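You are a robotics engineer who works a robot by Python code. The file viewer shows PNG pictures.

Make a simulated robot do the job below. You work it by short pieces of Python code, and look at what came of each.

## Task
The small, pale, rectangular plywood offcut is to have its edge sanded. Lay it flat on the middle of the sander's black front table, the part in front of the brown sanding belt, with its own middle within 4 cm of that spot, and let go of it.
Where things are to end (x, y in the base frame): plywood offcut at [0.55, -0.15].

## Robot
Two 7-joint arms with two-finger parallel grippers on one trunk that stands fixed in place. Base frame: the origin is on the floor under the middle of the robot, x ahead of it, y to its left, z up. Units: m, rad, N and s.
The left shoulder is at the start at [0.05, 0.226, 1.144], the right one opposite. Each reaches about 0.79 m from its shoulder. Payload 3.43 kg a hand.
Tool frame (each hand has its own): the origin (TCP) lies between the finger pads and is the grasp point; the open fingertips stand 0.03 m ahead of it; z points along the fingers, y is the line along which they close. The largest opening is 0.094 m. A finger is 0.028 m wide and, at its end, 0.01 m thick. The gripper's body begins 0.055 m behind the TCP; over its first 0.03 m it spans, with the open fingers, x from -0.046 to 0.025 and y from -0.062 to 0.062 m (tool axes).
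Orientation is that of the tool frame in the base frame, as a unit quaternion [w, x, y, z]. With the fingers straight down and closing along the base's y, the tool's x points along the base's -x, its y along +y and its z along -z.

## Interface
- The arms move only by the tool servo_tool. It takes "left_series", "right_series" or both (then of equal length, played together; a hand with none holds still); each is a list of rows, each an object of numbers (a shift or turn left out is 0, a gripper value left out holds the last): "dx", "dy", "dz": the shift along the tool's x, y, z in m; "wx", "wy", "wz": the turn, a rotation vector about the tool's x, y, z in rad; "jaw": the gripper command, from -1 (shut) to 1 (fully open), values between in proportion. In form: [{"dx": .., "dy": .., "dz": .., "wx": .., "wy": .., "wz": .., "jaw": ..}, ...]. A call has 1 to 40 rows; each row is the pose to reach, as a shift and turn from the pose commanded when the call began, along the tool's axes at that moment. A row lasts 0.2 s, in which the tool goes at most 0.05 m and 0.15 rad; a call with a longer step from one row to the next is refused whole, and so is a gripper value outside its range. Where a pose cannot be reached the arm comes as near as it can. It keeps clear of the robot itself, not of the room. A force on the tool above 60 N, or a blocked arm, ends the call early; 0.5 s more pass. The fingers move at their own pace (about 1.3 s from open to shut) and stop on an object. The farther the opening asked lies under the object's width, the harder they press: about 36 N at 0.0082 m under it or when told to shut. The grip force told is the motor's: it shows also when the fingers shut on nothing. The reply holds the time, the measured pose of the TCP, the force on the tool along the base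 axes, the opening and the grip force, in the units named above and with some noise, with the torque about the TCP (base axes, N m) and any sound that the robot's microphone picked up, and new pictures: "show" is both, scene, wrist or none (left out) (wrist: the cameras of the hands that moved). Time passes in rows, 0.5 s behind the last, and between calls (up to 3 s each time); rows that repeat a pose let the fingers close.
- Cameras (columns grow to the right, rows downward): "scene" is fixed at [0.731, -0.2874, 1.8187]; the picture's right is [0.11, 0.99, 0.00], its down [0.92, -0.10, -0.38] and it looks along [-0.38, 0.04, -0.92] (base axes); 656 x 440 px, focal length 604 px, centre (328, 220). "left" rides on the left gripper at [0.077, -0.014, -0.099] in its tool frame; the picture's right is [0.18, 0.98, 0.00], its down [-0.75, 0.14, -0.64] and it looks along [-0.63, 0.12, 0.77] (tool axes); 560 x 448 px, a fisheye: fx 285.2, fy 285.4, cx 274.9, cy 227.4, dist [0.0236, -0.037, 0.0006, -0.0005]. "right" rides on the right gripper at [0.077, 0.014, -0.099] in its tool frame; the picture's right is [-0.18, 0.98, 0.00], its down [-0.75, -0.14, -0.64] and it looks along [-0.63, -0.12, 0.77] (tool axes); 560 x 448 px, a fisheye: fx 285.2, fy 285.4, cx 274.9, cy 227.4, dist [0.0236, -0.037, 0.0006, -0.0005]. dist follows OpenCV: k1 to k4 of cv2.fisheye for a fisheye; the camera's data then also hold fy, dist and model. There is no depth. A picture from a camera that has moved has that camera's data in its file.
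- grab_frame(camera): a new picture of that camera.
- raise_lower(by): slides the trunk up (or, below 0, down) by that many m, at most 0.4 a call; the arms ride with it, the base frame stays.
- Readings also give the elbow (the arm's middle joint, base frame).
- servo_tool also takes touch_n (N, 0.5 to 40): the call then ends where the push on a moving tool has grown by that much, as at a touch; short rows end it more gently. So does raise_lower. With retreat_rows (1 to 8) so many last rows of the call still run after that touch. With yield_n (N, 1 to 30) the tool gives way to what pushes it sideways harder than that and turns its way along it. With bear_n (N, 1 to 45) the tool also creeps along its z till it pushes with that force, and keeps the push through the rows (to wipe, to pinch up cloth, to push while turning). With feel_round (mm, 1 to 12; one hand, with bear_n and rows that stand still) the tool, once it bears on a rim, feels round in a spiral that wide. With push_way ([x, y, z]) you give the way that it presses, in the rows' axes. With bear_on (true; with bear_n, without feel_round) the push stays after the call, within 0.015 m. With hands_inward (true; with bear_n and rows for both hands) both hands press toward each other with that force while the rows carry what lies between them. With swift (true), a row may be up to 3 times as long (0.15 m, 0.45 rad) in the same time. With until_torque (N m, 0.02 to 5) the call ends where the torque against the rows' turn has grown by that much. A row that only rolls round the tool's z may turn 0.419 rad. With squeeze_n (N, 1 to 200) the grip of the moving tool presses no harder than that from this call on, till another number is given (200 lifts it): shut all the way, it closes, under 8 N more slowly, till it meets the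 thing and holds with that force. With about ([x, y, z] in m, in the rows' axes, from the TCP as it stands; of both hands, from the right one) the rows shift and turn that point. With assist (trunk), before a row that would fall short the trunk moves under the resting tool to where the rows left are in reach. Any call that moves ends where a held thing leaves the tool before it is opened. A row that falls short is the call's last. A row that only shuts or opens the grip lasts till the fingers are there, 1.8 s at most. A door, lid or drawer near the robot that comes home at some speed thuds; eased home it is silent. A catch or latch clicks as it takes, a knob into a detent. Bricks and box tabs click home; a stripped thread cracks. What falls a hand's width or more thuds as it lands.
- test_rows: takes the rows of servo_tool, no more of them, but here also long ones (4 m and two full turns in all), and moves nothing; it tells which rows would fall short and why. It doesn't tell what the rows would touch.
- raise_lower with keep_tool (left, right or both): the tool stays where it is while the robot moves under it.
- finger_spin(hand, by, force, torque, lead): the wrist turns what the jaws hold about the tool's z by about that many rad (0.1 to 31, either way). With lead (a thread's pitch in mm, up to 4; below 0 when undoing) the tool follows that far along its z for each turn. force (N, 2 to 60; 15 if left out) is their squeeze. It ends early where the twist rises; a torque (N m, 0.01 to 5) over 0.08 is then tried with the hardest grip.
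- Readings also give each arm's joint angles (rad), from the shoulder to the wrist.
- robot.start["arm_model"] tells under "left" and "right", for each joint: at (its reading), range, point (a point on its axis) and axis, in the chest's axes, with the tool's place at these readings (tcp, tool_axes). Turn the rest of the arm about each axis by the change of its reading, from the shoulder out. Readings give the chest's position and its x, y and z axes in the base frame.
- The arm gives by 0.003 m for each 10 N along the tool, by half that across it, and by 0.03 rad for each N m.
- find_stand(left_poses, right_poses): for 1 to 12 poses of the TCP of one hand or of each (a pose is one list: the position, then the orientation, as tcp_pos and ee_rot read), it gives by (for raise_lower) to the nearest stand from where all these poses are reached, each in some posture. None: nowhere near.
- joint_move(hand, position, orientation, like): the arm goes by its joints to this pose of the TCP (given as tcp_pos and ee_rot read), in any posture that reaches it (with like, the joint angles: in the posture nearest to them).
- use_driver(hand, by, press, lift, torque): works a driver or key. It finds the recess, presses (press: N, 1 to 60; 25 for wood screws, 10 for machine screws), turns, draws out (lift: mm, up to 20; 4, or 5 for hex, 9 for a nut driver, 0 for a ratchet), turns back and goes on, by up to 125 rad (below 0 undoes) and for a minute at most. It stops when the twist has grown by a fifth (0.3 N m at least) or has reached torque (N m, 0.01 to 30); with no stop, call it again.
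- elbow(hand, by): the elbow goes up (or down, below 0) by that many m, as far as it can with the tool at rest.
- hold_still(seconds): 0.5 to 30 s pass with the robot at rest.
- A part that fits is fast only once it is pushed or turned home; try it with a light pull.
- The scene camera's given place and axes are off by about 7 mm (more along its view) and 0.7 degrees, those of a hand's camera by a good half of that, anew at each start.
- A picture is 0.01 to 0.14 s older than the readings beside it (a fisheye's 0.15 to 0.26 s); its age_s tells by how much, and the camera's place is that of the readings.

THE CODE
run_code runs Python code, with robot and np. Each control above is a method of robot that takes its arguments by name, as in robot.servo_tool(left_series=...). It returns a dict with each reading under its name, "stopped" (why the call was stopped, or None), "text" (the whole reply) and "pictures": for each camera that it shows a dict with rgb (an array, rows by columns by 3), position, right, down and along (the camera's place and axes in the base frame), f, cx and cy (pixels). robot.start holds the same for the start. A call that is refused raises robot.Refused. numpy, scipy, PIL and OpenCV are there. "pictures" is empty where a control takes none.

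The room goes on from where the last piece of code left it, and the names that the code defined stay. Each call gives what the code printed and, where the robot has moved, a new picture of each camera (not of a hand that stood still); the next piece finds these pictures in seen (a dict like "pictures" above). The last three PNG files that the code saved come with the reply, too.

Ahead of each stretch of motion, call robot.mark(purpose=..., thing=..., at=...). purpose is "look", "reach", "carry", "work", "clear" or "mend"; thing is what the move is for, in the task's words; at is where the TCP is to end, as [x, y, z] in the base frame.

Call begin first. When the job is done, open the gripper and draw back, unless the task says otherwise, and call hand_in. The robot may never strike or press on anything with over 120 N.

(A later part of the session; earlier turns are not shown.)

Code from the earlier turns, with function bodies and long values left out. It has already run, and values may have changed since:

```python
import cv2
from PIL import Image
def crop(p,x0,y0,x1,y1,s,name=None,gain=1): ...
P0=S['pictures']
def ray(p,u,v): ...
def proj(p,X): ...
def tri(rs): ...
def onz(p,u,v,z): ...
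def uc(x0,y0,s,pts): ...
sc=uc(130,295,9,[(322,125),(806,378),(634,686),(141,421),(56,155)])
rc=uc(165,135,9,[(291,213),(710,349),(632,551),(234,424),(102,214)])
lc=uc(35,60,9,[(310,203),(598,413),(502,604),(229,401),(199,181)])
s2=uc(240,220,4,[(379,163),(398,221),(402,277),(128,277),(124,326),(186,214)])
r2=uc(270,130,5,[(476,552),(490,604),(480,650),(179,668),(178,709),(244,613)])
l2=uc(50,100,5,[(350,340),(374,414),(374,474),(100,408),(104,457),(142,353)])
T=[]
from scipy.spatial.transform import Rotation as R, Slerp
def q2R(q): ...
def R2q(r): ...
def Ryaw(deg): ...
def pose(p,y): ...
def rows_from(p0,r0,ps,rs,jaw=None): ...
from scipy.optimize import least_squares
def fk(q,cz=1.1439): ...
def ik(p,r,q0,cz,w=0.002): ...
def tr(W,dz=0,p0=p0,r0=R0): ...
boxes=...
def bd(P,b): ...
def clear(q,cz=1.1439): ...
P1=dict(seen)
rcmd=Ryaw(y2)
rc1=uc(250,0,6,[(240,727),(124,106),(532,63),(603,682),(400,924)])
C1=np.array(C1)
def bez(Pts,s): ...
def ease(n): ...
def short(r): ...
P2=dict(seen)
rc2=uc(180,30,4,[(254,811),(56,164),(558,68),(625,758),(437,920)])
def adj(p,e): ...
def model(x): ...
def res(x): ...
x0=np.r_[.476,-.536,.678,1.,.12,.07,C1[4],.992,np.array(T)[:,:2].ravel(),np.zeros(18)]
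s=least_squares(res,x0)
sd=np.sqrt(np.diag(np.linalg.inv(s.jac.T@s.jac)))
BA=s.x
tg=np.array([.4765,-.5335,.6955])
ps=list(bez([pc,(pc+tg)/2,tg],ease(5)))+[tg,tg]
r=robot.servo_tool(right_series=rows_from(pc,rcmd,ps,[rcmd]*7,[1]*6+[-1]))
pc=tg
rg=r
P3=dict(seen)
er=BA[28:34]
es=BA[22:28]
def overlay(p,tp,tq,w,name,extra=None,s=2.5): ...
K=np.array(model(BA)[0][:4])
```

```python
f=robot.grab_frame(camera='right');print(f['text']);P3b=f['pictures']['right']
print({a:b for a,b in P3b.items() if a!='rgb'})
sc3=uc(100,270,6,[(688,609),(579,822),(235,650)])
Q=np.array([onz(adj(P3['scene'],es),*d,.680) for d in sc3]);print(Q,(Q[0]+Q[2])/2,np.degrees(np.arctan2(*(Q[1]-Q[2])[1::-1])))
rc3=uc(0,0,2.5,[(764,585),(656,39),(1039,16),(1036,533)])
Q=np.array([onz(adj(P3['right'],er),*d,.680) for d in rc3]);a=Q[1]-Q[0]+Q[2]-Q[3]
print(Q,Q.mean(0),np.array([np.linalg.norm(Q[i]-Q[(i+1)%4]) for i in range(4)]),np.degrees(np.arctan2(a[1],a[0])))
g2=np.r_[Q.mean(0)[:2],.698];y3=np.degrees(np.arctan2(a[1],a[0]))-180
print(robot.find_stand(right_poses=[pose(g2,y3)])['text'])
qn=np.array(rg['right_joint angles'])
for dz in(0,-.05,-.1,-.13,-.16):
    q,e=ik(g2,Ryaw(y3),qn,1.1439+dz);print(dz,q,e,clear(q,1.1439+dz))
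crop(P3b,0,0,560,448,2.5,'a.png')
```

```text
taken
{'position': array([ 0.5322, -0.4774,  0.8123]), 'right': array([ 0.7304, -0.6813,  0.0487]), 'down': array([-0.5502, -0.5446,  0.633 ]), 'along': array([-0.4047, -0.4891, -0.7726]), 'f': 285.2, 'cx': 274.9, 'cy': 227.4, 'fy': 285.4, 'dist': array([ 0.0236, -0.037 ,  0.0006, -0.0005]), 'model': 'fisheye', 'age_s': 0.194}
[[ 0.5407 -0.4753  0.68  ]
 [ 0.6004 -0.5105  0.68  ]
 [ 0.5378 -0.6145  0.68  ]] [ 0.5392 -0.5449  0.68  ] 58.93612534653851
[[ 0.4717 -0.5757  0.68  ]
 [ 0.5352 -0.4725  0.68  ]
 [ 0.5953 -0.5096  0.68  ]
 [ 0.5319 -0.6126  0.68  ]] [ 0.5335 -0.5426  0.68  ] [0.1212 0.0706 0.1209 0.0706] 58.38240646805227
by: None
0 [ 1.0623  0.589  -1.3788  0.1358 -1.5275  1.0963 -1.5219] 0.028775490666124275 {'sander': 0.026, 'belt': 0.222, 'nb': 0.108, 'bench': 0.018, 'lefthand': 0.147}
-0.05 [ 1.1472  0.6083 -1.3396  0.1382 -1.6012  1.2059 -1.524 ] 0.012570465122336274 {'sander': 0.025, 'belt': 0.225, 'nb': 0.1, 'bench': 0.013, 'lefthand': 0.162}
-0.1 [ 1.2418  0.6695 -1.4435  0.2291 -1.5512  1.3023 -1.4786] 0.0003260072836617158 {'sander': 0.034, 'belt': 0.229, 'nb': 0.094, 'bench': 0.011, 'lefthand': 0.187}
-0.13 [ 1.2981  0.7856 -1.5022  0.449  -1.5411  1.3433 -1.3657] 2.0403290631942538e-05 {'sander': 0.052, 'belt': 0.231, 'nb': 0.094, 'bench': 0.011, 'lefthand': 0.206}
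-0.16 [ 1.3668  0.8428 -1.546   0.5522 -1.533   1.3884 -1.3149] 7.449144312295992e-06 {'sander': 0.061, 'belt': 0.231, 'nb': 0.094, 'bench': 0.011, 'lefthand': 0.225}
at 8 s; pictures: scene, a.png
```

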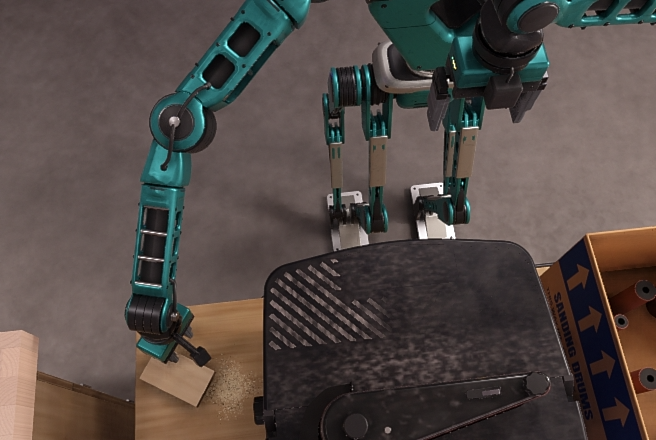

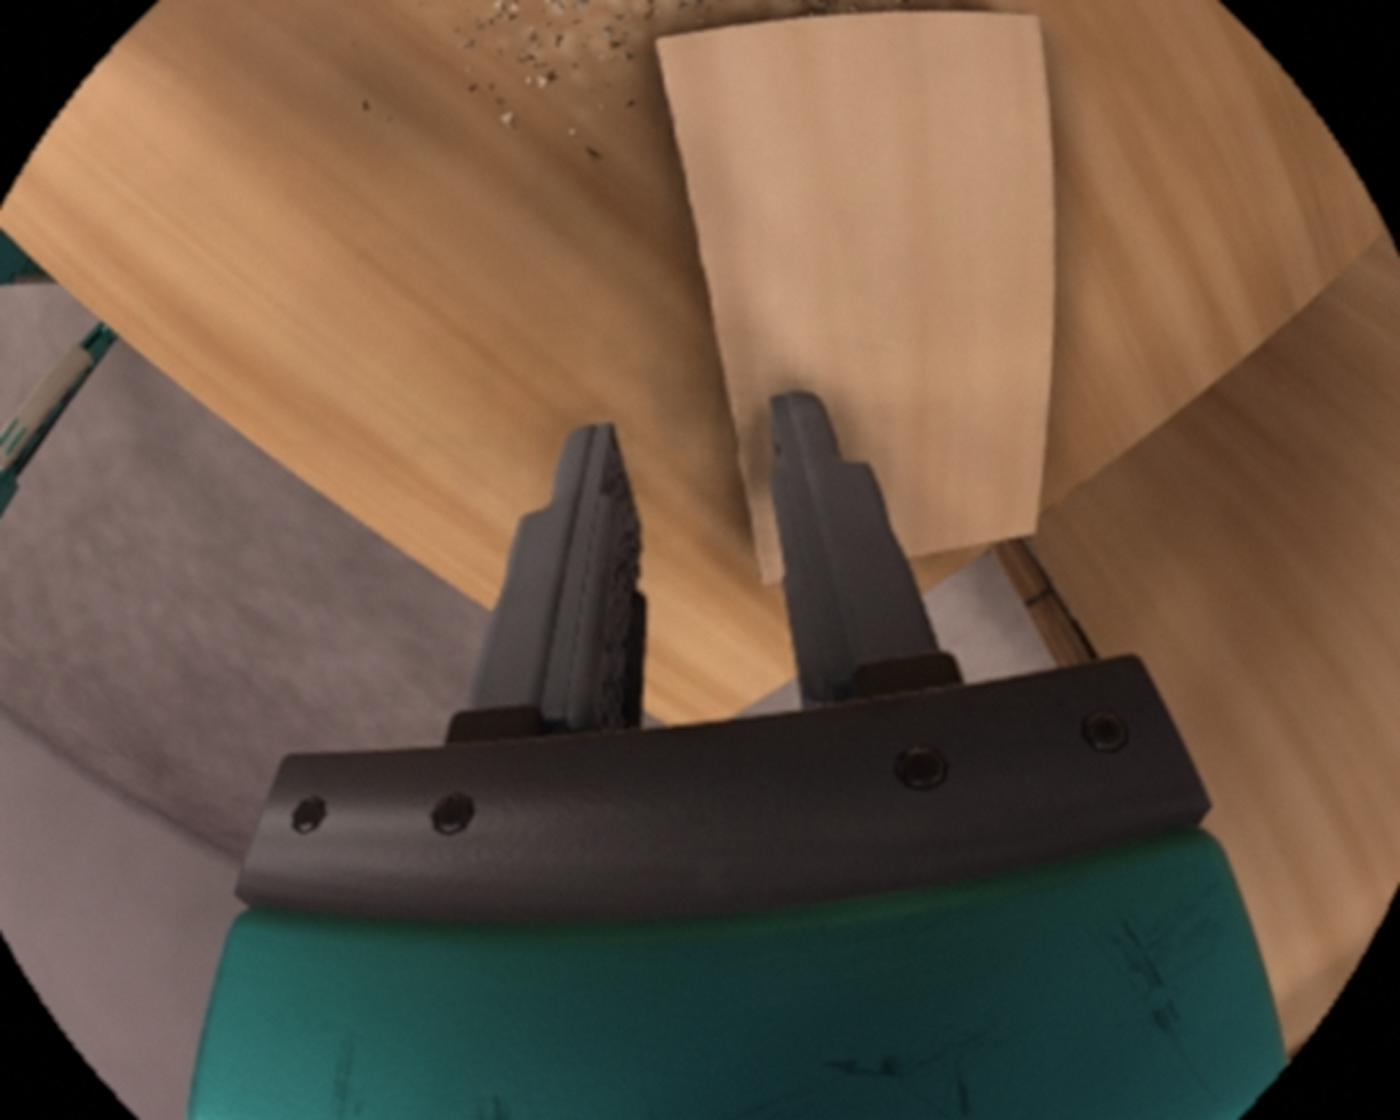

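```python
foot=onz(P0['scene'],347,222,0.02);o,d=ray(P0['scene'],378,138);print('foot',foot,'knee',[o+d*(y-o[1])/d[1] for y in (-.13,-.11,-.09)])
pc=np.array(rg['right_tcp_pos']);rcmd=q2R(rg['right_ee_rot'])
tg=np.array([.488,-.538,.75]);y3=58.6-180
robot.mark(purpose='mend',thing='plywood offcut',at=[float(a) for a in tg])
e=ease(6);ps=bez([pc,pc+[0,0,.025],tg],e);rs=Slerp([0,1],R.concatenate([rcmd,Ryaw(y3)]))(e**2)
r=robot.servo_tool(right_series=rows_from(pc,rcmd,ps,rs,[-.18,-.18,1,1,1,1]));short(r)
pc=tg;rcmd=Ryaw(y3)
```

```text
foot [ 0.0069 -0.1482  0.02  ] knee [array([ 0.1595, -0.13  ,  0.811 ]), array([ 0.0869, -0.11  ,  0.683 ]), array([ 0.0143, -0.09  ,  0.555 ])]
{'stopped': None, 'clock': 9.9, 'right_tcp_pos': [0.4858, -0.5379, 0.7489], 'right_ee_rot': [0.001, 0.872, 0.489, 0.0], 'right_contact_force': [0.2, -0.1, -0.7], 'right_ft_torque': [0.01, -0.01, 0.02], 'right_width': 0.0935, 'right_finger_force': 0.1, 'right_joint angles': [1.08, 0.918, -1.449, 0.702, -1.555, 1.171, -1.26], 'right_elbow': [0.227, -0.4562, 1.0523], "right joints allow a turn about the tool's z of": [4.189, -1.745], 'chest position': [0.0001, 0.0009, 1.1462]}
['stops so far: 1, the hardest at 117 N']
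at 10 s; pictures: scene, right
```

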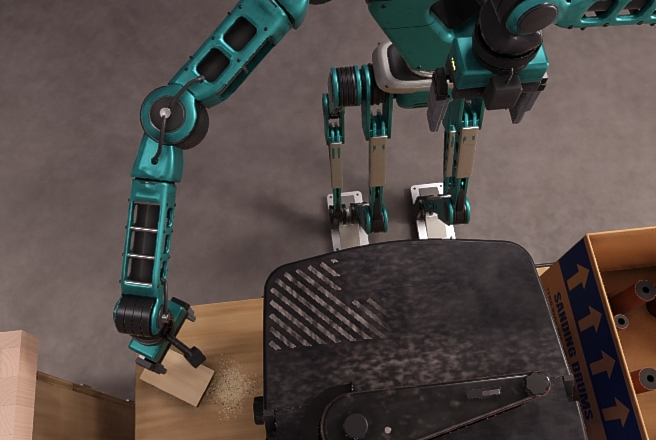

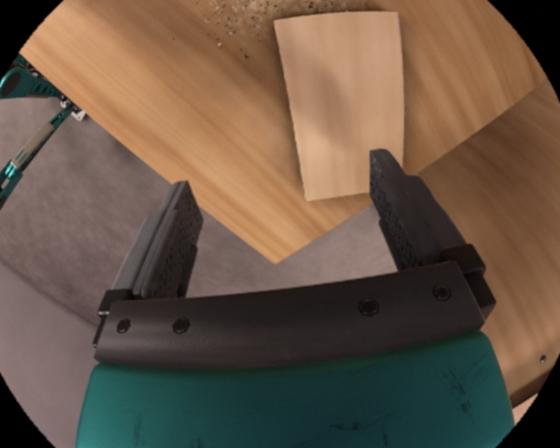

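```python
P4=dict(seen)
print('knee',tri([ray(P0['scene'],378,226),ray(P0['right'],353,30),ray(P0['left'],272,2)]))
from scipy.ndimage import map_coordinates, gaussian_filter
def rect(x,L=.12,Wd=.07):
    cx,cy,z,a=x;u=np.array([np.cos(a),np.sin(a),0]);v=np.array([np.sin(a),-np.cos(a),0]);c=np.array([cx,cy,z])
    return np.array([c-u*L/2-v*Wd/2,c+u*L/2-v*Wd/2,c+u*L/2+v*Wd/2,c-u*L/2+v*Wd/2])
crop(P4['right'],255,0,425,215,5,'a.png')
W2=[([.537,-.544,.735],y3),([.537,-.544,.698],y3),([.53,-.544,.80],y3)]
for dz in(-.1,-.13,-.15,-.17):
    print(dz);tr([(pc,y3)]+W2,dz,pc,rcmd)
```

```text
knee (array([ 0.187 , -0.0986,  0.419 ]), [0.0048, 0.0029, 0.0046])
-0.1
every row is in reach
-0.13
every row is in reach
-0.15
every row is in reach
-0.17
every row is in reach
at 10 s; pictures: scene, a.png
```

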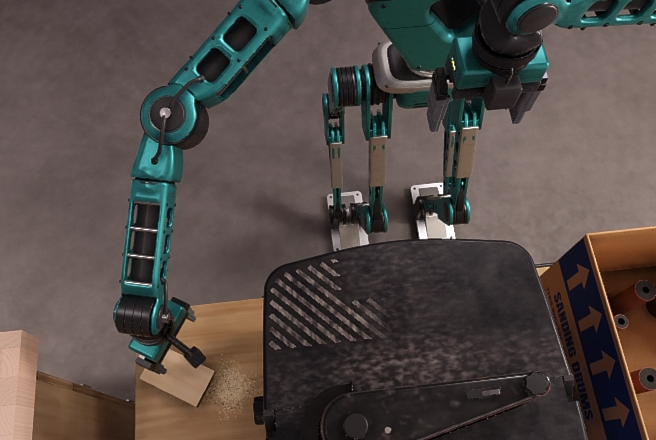

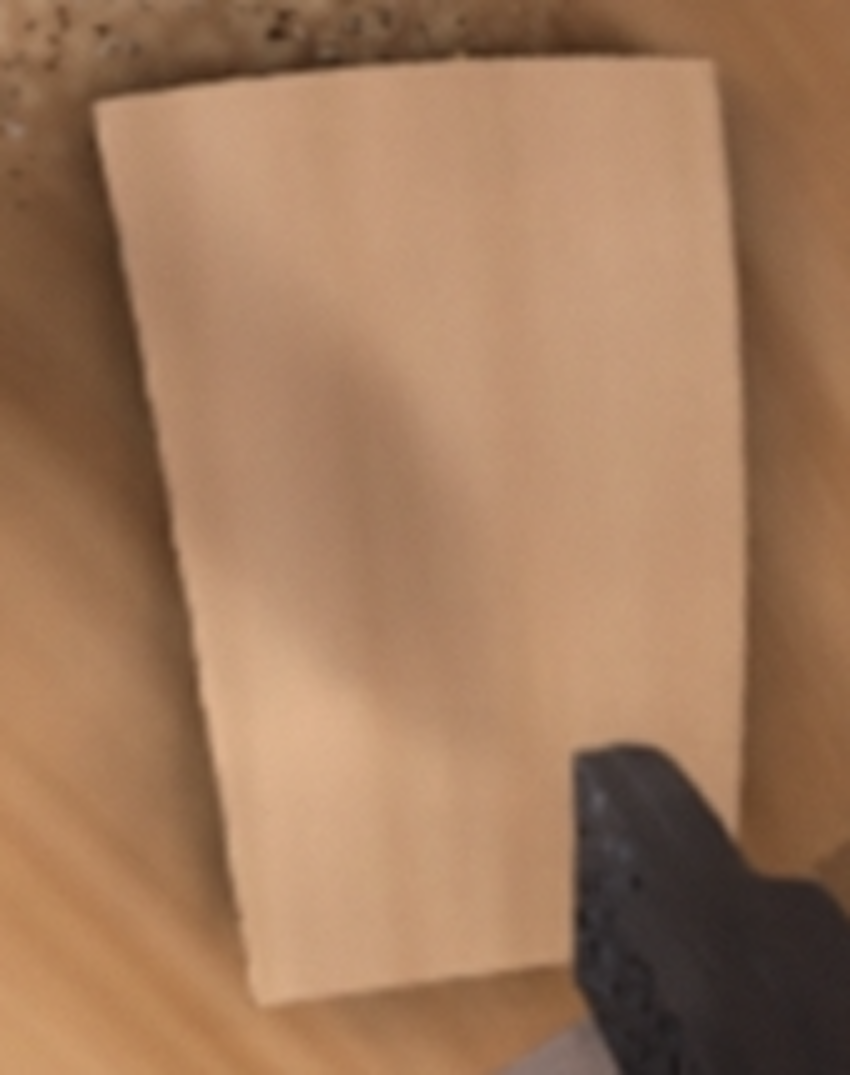

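```python
rc4=uc(255,0,5,[(254,1006),(95,102),(716,60)])
def fitrect(p,uv,idx,x0):
    pp=adj(p,er)
    s=least_squares(lambda x:np.concatenate([proj(pp,rect(x)[i])-u for i,u in zip(idx,uv)]),x0);return s.x,s.fun
x4,e=fitrect(P4['right'],rc4,[0,1,2],[.535,-.544,.68,1.02]);print(x4,np.degrees(x4[3]),e)
robot.mark(purpose='mend',thing='plywood offcut',at=[float(a) for a in pc])
r=robot.raise_lower(by=-.16,keep_tool='right');print(r['text'])
```

```text
[ 0.5387 -0.544   0.6818  1.0249] 58.72508282256921 [ 0.0449 -0.0521 -0.0925 -0.0249  0.0535  0.0729]
clock: 12.7
left_tcp_pos: [0.3425, -0.0568, 1.0352]
left_ee_rot: [0.0, 0.0, 1.0, 0.0]
left_contact_force: [-0.3, 0.3, -0.4]
left_ft_torque: [-0.01, 0.0, 0.01]
left_width: 0.0941
left_finger_force: 0.2
left_joint angles: [2.192, 0.075, -1.491, 1.466, -0.958, 1.74, -1.672]
left_elbow: [0.2964, 0.2327, 1.1635]
right_tcp_pos: [0.4863, -0.5376, 0.7494]
right_ee_rot: [0.002, 0.872, 0.489, -0.001]
right_contact_force: [-0.3, 0.0, -0.1]
right_ft_torque: [-0.03, -0.01, 0.02]
right_width: 0.0935
right_finger_force: 0.1
right_joint angles: [1.372, 1.126, -1.414, 1.04, -1.635, 1.508, -1.112]
right_elbow: [0.1957, -0.4907, 0.9614]
trunk travel left (down, up): [-0.013, 0.253]
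chest position: [-0.0011, 0.0005, 0.9867]
chest axes: [[1.0, 0.0, -0.0001], [0.0, 1.0, 0.0], [0.0001, 0.0, 1.0]]
stops so far: 1, the hardest at 117 N
at 13 s; pictures: scene, left
```

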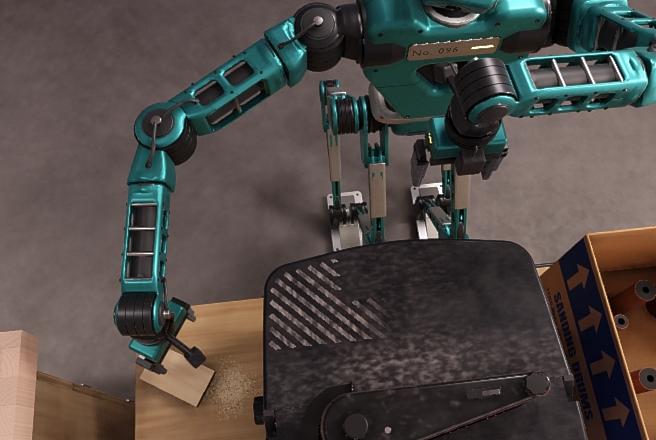

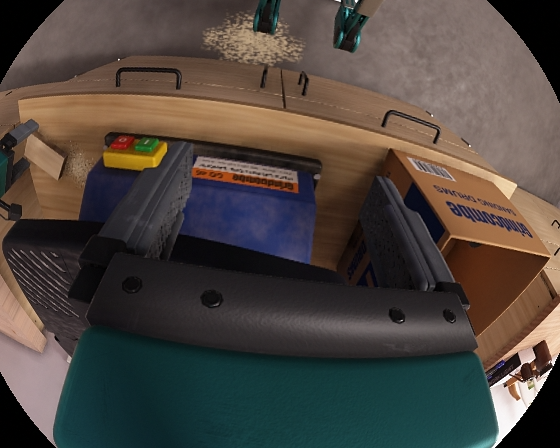

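```python
pm=np.array(r['right_tcp_pos'])
tg=np.array([.5392,-.544,.727])
robot.mark(purpose='mend',thing='plywood offcut',at=[.539,-.544,.698])
ps=bez([pm,[tg[0],tg[1],pm[2]],tg],ease(6))
r=robot.servo_tool(right_series=rows_from(pm,rcmd,ps,[rcmd]*6,1));short(r)
```

```text
{'stopped': None, 'clock': 14.2, 'right_tcp_pos': [0.5386, -0.5441, 0.7279], 'right_ee_rot': [-0.002, 0.872, 0.489, -0.001], 'right_contact_force': [0.1, -1.0, 0.1], 'right_ft_torque': [0.02, 0.01, 0.0], 'right_width': 0.0935, 'right_finger_force': 0.1, 'right_joint angles': [1.386, 0.822, -1.412, 0.515, -1.651, 1.477, -1.337], 'right_elbow': [0.2677, -0.4343, 0.9479], "right joints allow a turn about the tool's z of": [4.363, -1.571], 'chest position': [-0.0011, 0.0005, 0.9869]}
['stops so far: 1, the hardest at 117 N']
at 14 s; pictures: scene, right
```

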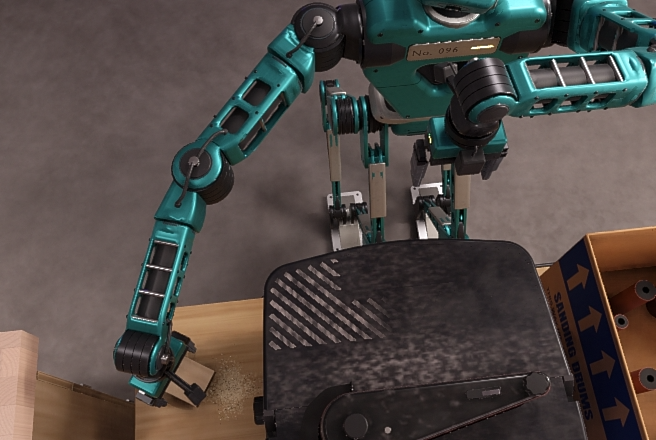

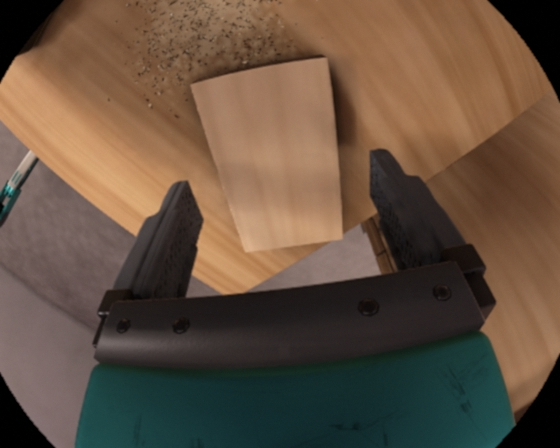

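```python
P5=dict(seen)
overlay(P5['right'],r['right_tcp_pos'],r['right_ee_rot'],r['right_width'],'a.png',rect(x4))
pm=np.array(r['right_tcp_pos'])
tr([([.5388,-.544,.698],y3)],0,pm,rcmd)
```

```text
every row is in reach
at 14 s; pictures: scene, a.png
```

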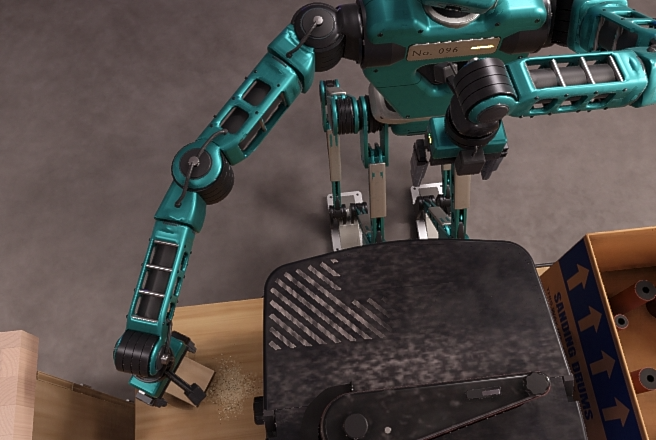

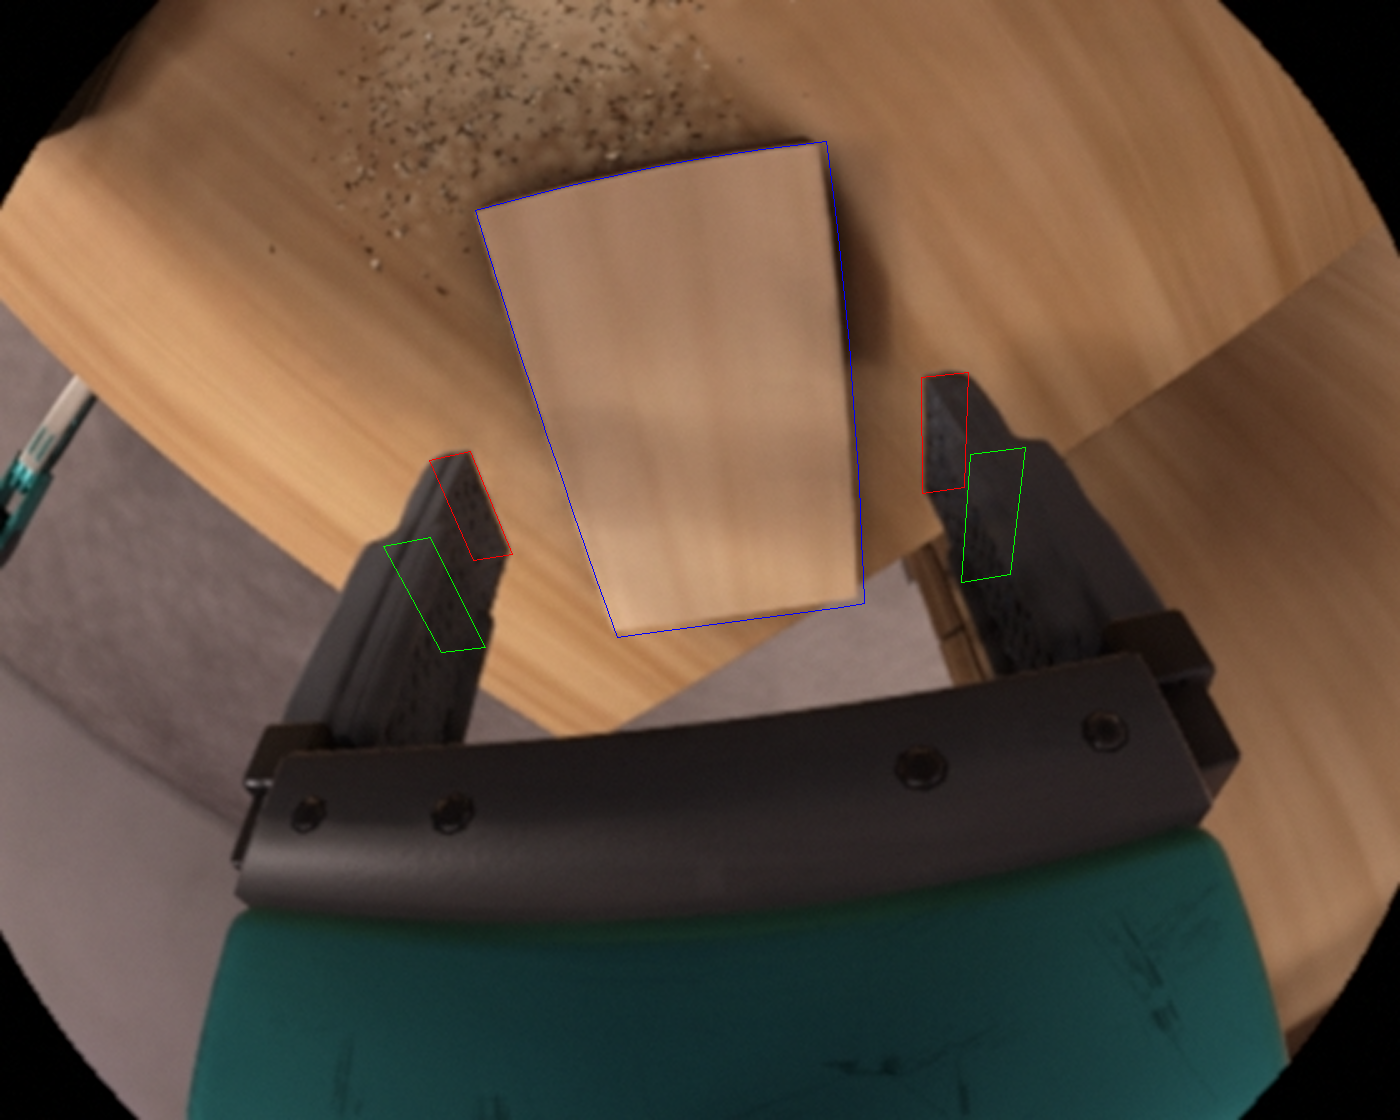

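```python
tg=np.array([.5388,-.544,.697])
robot.mark(purpose='reach',thing='plywood offcut',at=[float(a) for a in tg])
ps=np.linspace(pm,tg,8)[1:]
r=robot.servo_tool(right_series=rows_from(pm,rcmd,ps,[rcmd]*7),touch_n=5);short(r)
```

```text
{'stopped': None, 'clock': 16.0, 'right_tcp_pos': [0.5384, -0.5428, 0.6953], 'right_ee_rot': [-0.001, 0.872, 0.489, -0.001], 'right_contact_force': [0.2, 0.3, 0.0], 'right_ft_torque': [-0.01, 0.01, 0.02], 'right_width': 0.0935, 'right_finger_force': 0.1, 'right_joint angles': [1.326, 0.778, -1.405, 0.435, -1.637, 1.412, -1.375], 'right_elbow': [0.2752, -0.4239, 0.9318], "right joints allow a turn about the tool's z of": [4.363, -1.571], 'chest position': [-0.0012, 0.0005, 0.9869]}
['stops so far: 1, the hardest at 117 N']
at 16 s; pictures: scene, right
```

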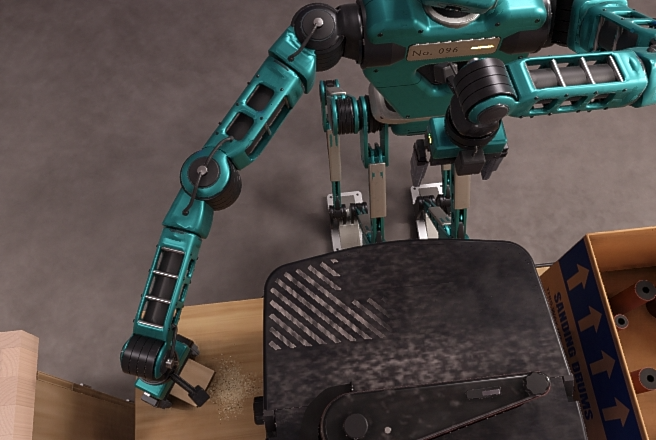

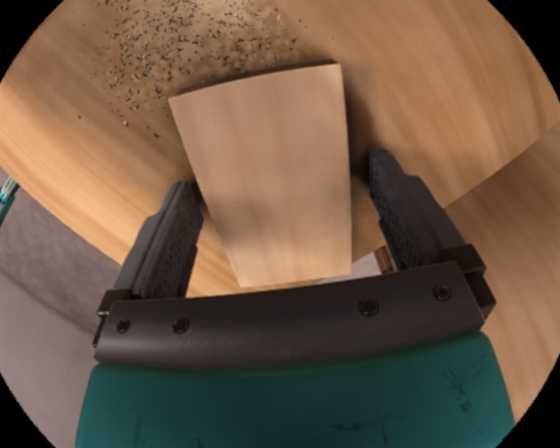

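```python
r=robot.servo_tool(right_series=[{'jaw':0.2}],squeeze_n=18);short(r);rg2=r
```

```text
{'stopped': None, 'clock': 17.5, 'right_tcp_pos': [0.5391, -0.5427, 0.6951], 'right_ee_rot': [-0.001, 0.872, 0.489, -0.001], 'right_contact_force': [0.4, 0.1, -0.7], 'right_mean force': [0.07, 0.07, 0.12], 'right_ft_torque': [-0.01, 0.01, -0.01], 'right_width': 0.0695, 'right_finger_force': 16.7, 'right_joint angles': [1.325, 0.787, -1.405, 0.452, -1.637, 1.412, -1.368], 'right_elbow': [0.2711, -0.4279, 0.9324], "right joints allow a turn about the tool's z of": [4.363, -1.571], 'chest position': [-0.0012, 0.0005, 0.9869]}
['stops so far: 1, the hardest at 117 N']
at 18 s; pictures: scene, right
```

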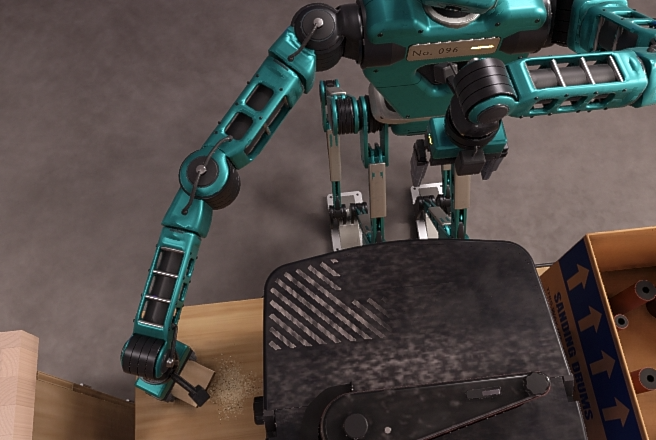

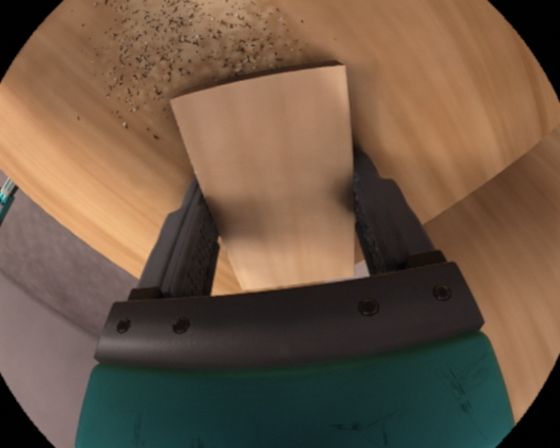

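```python
P6=dict(seen)
robot.mark(purpose='carry',thing='plywood offcut',at=[.55,-.15,1.026])
r=robot.raise_lower(by=.18);short(r)
pm=np.array(r['right_tcp_pos'])
N=20;e=ease(N)
tg=np.array([.55,-.15,1.045])
ps=bez([pm,[.48,-.56,1.04],[.46,-.56,1.13],[.50,-.36,1.11],[.55,-.15,1.12],tg],e)
ys=y3+(-90-y3)*np.clip((e-.25)/.65,0,1)
q=np.array(r['right_joint angles']);cz=r['chest position'][2]
boxes['lefthand']=([.24,-.125,1.16+cz-1.144],[.39,.01,1.5])
blk=np.array([[x,y,.034] for x in(-.06,0,.06) for y in(-.035,.035)])
for p,a in zip(ps,ys):
    q,ee=ik(p,Ryaw(a),q,cz);print(p.round(3),round(a),round(ee,4),q.round(2),clear(q,cz),bd(p+Ryaw(a).apply(blk),boxes['sander']).min().round(3))
print(np.linalg.norm(np.diff(np.vstack([pm,ps]),axis=0),axis=1))
rowsC=rows_from(pm,rcmd,ps,[Ryaw(a) for a in ys])
print(robot.test_rows(right_series=rowsC)['text'])
```

```text
{'stopped': None, 'clock': 20.2, 'right_tcp_pos': [0.5384, -0.5443, 0.8746], 'right_ee_rot': [-0.001, 0.872, 0.489, -0.001], 'right_contact_force': [0.3, 0.3, -0.5], 'right_ft_torque': [0.01, -0.01, 0.0], 'right_width': 0.0695, 'right_finger_force': 16.2, 'right_joint angles': [1.328, 0.784, -1.417, 0.442, -1.628, 1.408, -1.372], 'right_elbow': [0.272, -0.4272, 1.1111], 'chest position': [-0.0002, 0.0002, 1.1659]}
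['stops so far: 1, the hardest at 117 N']
[ 0.536 -0.545  0.881] -121 0.0 [ 1.37  0.81 -1.54  0.49 -1.54  1.39 -1.35] {'sander': 0.069, 'belt': 0.166, 'nb': 0.093, 'bench': 0.194, 'lefthand': 0.156} 0.09
[ 0.531 -0.546  0.897] -121 0.0 [ 1.41  0.88 -1.57  0.6  -1.52  1.41 -1.3 ] {'sander': 0.071, 'belt': 0.169, 'nb': 0.096, 'bench': 0.21, 'lefthand': 0.159} 0.092
[ 0.522 -0.548  0.922] -121 0.0 [ 1.47  0.95 -1.61  0.71 -1.52  1.45 -1.26] {'sander': 0.073, 'belt': 0.174, 'nb': 0.105, 'bench': 0.235, 'lefthand': 0.161} 0.094
[ 0.512 -0.549  0.952] -121 0.0 [ 1.56  1.01 -1.66  0.82 -1.51  1.5  -1.22] {'sander': 0.082, 'belt': 0.179, 'nb': 0.118, 'bench': 0.265, 'lefthand': 0.164} 0.094
[ 0.503 -0.547  0.985] -121 0.0 [ 1.67  1.06 -1.72  0.9  -1.5   1.55 -1.18] {'sander': 0.1, 'belt': 0.182, 'nb': 0.125, 'bench': 0.298, 'lefthand': 0.166} 0.092
[ 0.495 -0.539  1.016] -121 0.0 [ 1.78  1.09 -1.77  0.99 -1.48  1.61 -1.14] {'sander': 0.111, 'belt': 0.18, 'nb': 0.144, 'bench': 0.329, 'lefthand': 0.166} 0.085
[ 0.489 -0.524  1.045] -120 0.0 [ 1.88  1.1  -1.83  1.06 -1.46  1.66 -1.1 ] {'sander': 0.099, 'belt': 0.17, 'nb': 0.172, 'bench': 0.358, 'lefthand': 0.166} 0.071
[ 0.487 -0.499  1.068] -116 0.0 [ 1.96  1.1  -1.87  1.15 -1.43  1.69 -1.08] {'sander': 0.086, 'belt': 0.146, 'nb': 0.209, 'bench': 0.381, 'lefthand': 0.166} 0.059
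[ 0.489 -0.464  1.086] -113 0.0 [ 2.03  1.07 -1.9   1.23 -1.39  1.71 -1.04] {'sander': 0.074, 'belt': 0.115, 'nb': 0.25, 'bench': 0.399, 'lefthand': 0.166} 0.058
[ 0.495 -0.42   1.097] -109 0.0 [ 2.06  1.01 -1.92  1.3  -1.35  1.71 -0.98] {'sander': 0.073, 'belt': 0.086, 'nb': 0.296, 'bench': 0.41, 'lefthand': 0.166} 0.068
[ 0.503 -0.37   1.103] -106 0.0 [ 2.07  0.93 -1.93  1.35 -1.3   1.69 -0.92] {'sander': 0.078, 'belt': 0.075, 'nb': 0.346, 'bench': 0.416, 'lefthand': 0.163} 0.074
[ 0.513 -0.318  1.105] -102 0.0 [ 2.06  0.83 -1.92  1.36 -1.26  1.66 -0.87] {'sander': 0.08, 'belt': 0.059, 'nb': 0.397, 'bench': 0.418, 'lefthand': 0.158} 0.076
[ 0.523 -0.269  1.102] -99 0.0 [ 2.04  0.72 -1.91  1.35 -1.23  1.63 -0.84] {'sander': 0.077, 'belt': 0.049, 'nb': 0.445, 'bench': 0.415, 'lefthand': 0.131} 0.073
[ 0.533 -0.226  1.095] -96 0.0 [ 2.01  0.62 -1.9   1.32 -1.22  1.6  -0.83] {'sander': 0.07, 'belt': 0.04, 'nb': 0.46, 'bench': 0.408, 'lefthand': 0.107} 0.066
[ 0.54  -0.193  1.087] -93 0.0 [ 1.97  0.54 -1.88  1.28 -1.22  1.58 -0.83] {'sander': 0.062, 'belt': 0.034, 'nb': 0.467, 'bench': 0.4, 'lefthand': 0.093} 0.058
[ 0.545 -0.17   1.076] -90 0.0 [ 1.94  0.48 -1.87  1.25 -1.22  1.56 -0.85] {'sander': 0.051, 'belt': 0.03, 'nb': 0.471, 'bench': 0.389, 'lefthand': 0.081} 0.047
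[ 0.548 -0.157  1.065] -90 0.0 [ 1.91  0.45 -1.86  1.23 -1.24  1.55 -0.83] {'sander': 0.04, 'belt': 0.027, 'nb': 0.471, 'bench': 0.378, 'lefthand': 0.075} 0.036
[ 0.55  -0.152  1.055] -90 0.0 [ 1.88  0.44 -1.85  1.23 -1.26  1.54 -0.82] {'sander': 0.03, 'belt': 0.025, 'nb': 0.468, 'bench': 0.368, 'lefthand': 0.073} 0.026
[ 0.55  -0.15   1.048] -90 0.0 [ 1.87  0.44 -1.84  1.23 -1.27  1.53 -0.82] {'sander': 0.023, 'belt': 0.025, 'nb': 0.465, 'bench': 0.361, 'lefthand': 0.072} 0.019
[ 0.55  -0.15   1.045] -90 0.0 [ 1.86  0.44 -1.84  1.24 -1.28  1.53 -0.82] {'sander': 0.02, 'belt': 0.025, 'nb': 0.464, 'bench': 0.358, 'lefthand': 0.073} 0.016
[0.0063 0.0176 0.0263 0.0317 0.0339 0.0336 0.0328 0.0343 0.0392 0.0457
 0.0509 0.0528 0.0505 0.0442 0.0353 0.0256 0.0173 0.0116 0.0073 0.0027]
every row is in reach
at 20 s; pictures: scene, right, left
```

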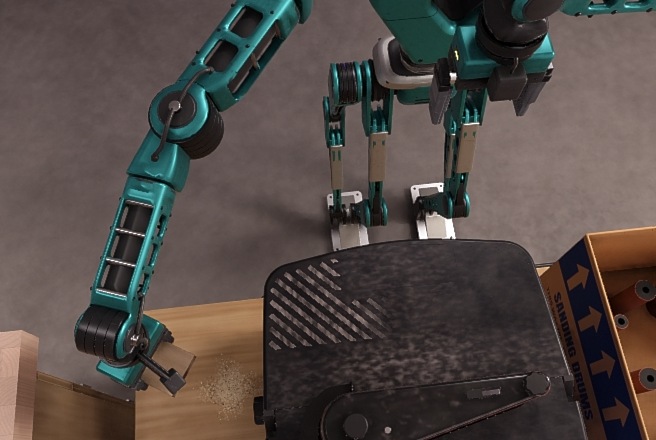

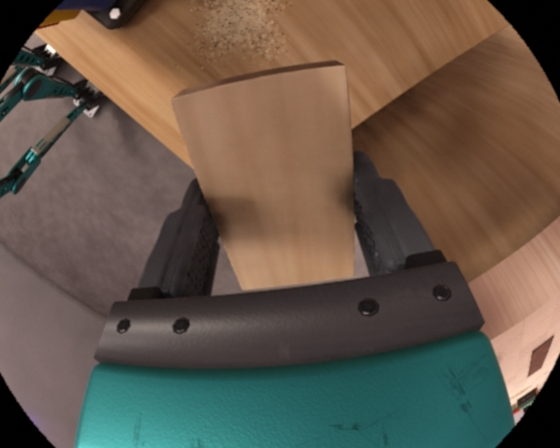

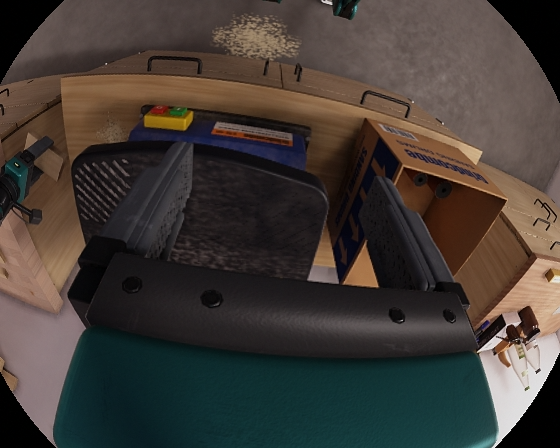

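```python
N=23;e=ease(N)
tg=np.array([.55,-.15,1.046])
ps=bez([pm,[.48,-.56,1.04],[.46,-.56,1.13],[.50,-.36,1.11],[.55,-.15,1.12],tg],e)
ys=y3+(-90-y3)*np.clip((e-.25)/.65,0,1)
robot.mark(purpose='carry',thing='plywood offcut',at=[.55,-.15,1.026])
r=robot.servo_tool(right_series=rows_from(pm,rcmd,ps,[Ryaw(a) for a in ys]));short(r);rcmd=Ryaw(-90)
```

```text
{'stopped': None, 'clock': 25.1, 'right_tcp_pos': [0.5513, -0.1501, 1.0466], 'right_ee_rot': [-0.004, 0.708, 0.706, 0.0], 'right_contact_force': [-0.2, -0.5, -0.7], 'right_ft_torque': [-0.03, -0.01, -0.01], 'right_width': 0.0695, 'right_finger_force': 16.7, 'right_joint angles': [1.669, 0.456, -1.499, 1.225, -1.52, 1.707, -0.792], 'right_elbow': [0.3263, -0.341, 1.1943], "right joints allow a turn about the tool's z of": [3.84, -2.094], 'chest position': [0.0, 0.0004, 1.1648]}
['stops so far: 1, the hardest at 117 N']
at 25 s; pictures: scene, right
```

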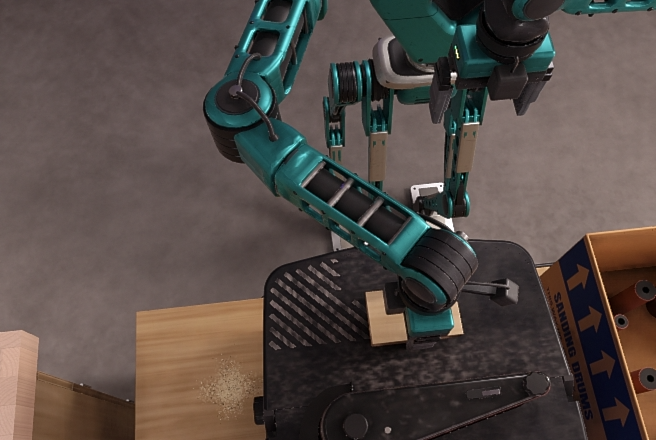

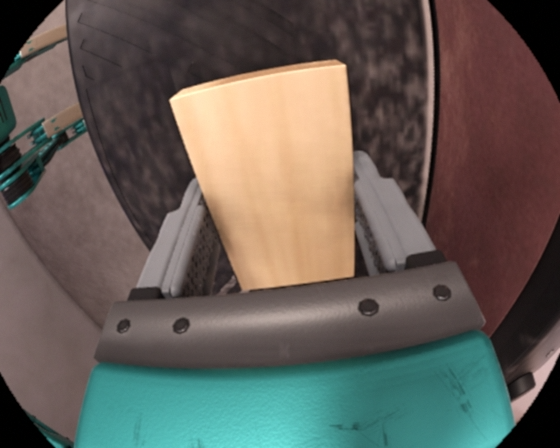

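```python
pm=np.array(r['right_tcp_pos'])
zs=[1.042,1.037,1.033,1.030,1.028,1.026,1.024,1.022,1.020]
ps=[[.5505,-.15,z] for z in zs]
r=robot.servo_tool(right_series=rows_from(pm,rcmd,ps,[rcmd]*len(ps)),touch_n=3);short(r)
```

```text
{'stopped': "stopped in row 8 (right hand): the force on the tool changed by as much as was asked; the commanded pose now lies on the row's line, as far along as the tool got", 'clock': 27.2, 'right_tcp_pos': [0.5508, -0.1512, 1.0258], 'right_ee_rot': [-0.004, 0.708, 0.706, 0.0], 'right_contact_force': [0.8, 0.6, -1.4], 'right_ft_torque': [0.01, -0.01, 0.0], 'right_width': 0.0695, 'right_finger_force': 17.0, 'right_joint angles': [1.634, 0.463, -1.51, 1.239, -1.539, 1.672, -0.787], 'right_elbow': [0.3314, -0.3431, 1.1837], "right joints allow a turn about the tool's z of": [3.665, -2.094], 'chest position': [-0.0001, 0.0004, 1.1648]}
['stops so far: 1, the hardest at 117 N', "stopped in row 8 (right hand): the force on the tool changed by as much as was asked; the commanded pose now lies on the row's line, as far along as the tool got"]
at 27 s; pictures: scene, right
```

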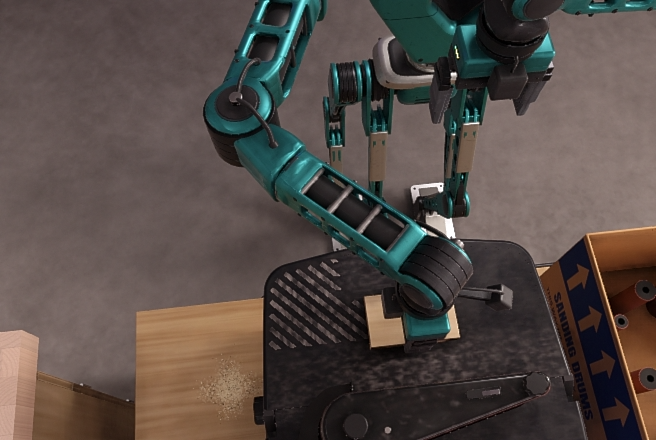

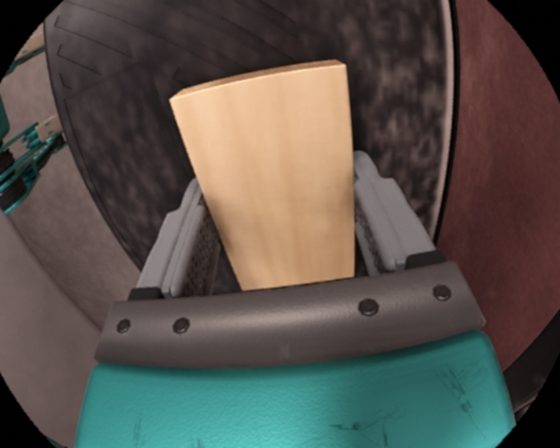

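```python
pm=np.array(r['right_tcp_pos'])
tg=np.array([.47,-.32,1.15]);N=11
ps=[pm]+list(bez([pm,pm+[0,0,.06],pm+[0,0,.125],tg],ease(N)))
rows=rows_from(pm,rcmd,ps,[rcmd]*len(ps),1)
t=robot.test_rows(right_series=rows)['text'];print(t,np.linalg.norm(np.diff(ps,axis=0),axis=1).max())
if 'every row' in t:
    robot.mark(purpose='clear',thing='plywood offcut',at=[float(a) for a in tg])
    r=robot.servo_tool(right_series=rows);short(r)
```

```text
every row is in reach 0.04038344600738124
{'stopped': None, 'clock': 30.6, 'right_tcp_pos': [0.4689, -0.3182, 1.1535], 'right_ee_rot': [0.0, 0.708, 0.707, 0.0], 'right_contact_force': [0.0, 0.6, 0.5], 'right_ft_torque': [-0.02, 0.01, -0.01], 'right_width': 0.0942, 'right_finger_force': 0.1, 'right_joint angles': [2.014, 0.937, -1.639, 1.506, -1.321, 1.876, -0.97], 'right_elbow': [0.2256, -0.4597, 1.2497], "right joints allow a turn about the tool's z of": [4.014, -1.92], 'chest position': [0.0, 0.0004, 1.1651]}
['stops so far: 1, the hardest at 117 N']
at 31 s; pictures: scene, right
```

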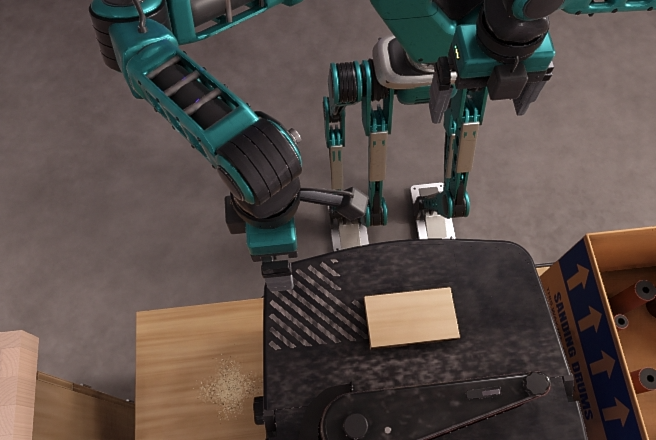

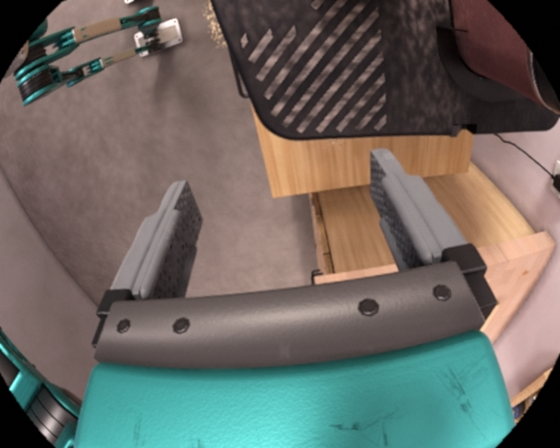

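```python
ps_=robot.grab_frame(camera='scene')['pictures']['scene'];pl=robot.grab_frame(camera='left')['pictures']['left']
m=(ps_['rgb'][...,0]>150).astype(np.uint8);n,lab=cv2.connectedComponents(m);v,u=np.nonzero(lab==lab[317,412])
pp=adj(ps_,es);X=np.array([onz(pp,a,b,1.011) for a,b in zip(u,v)])
print(cv2.minAreaRect((X[:,:2]*1000).astype(np.float32)))
crop(pl,0,0,560,448,2,'a.png',1.2)
```

```text
((551.3651123046875, -149.5492401123047), (120.64437866210938, 70.28450775146484), 89.96167755126953)
at 31 s; pictures: a.png
```

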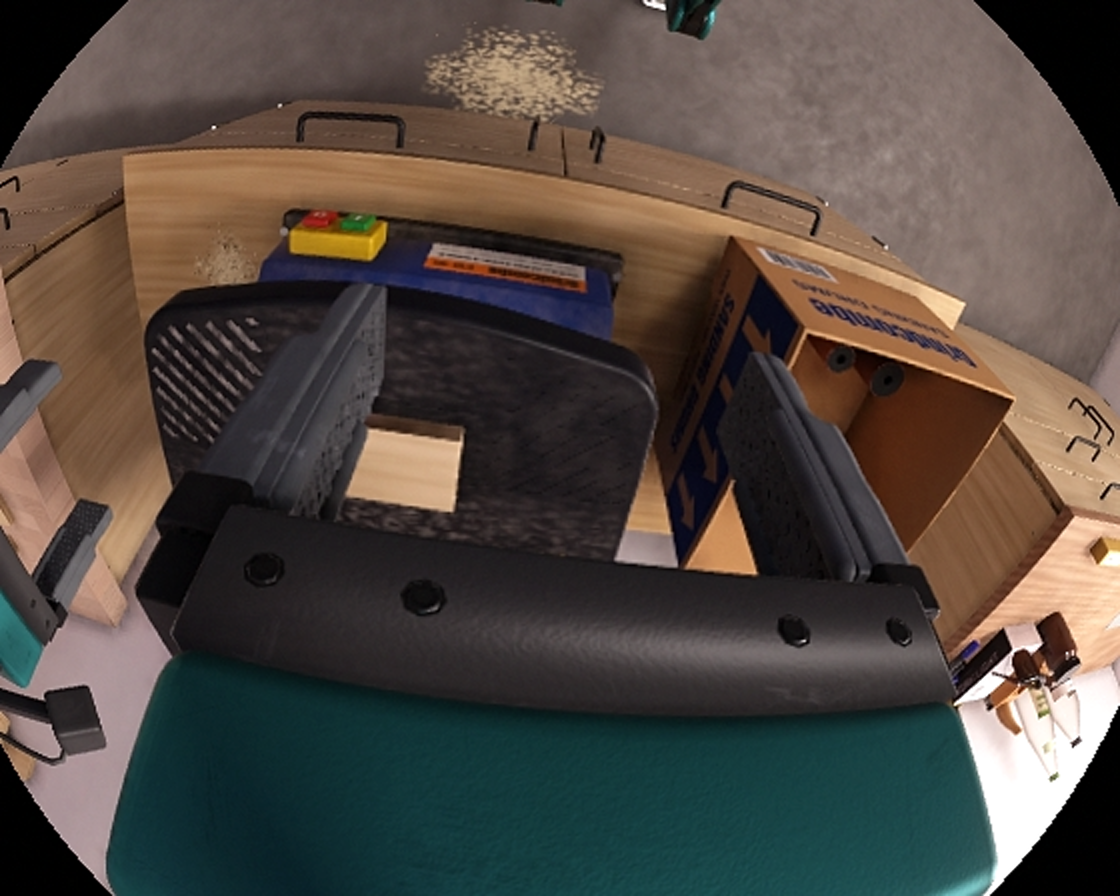

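Request:
hand_in()

```text
Handed in.
```

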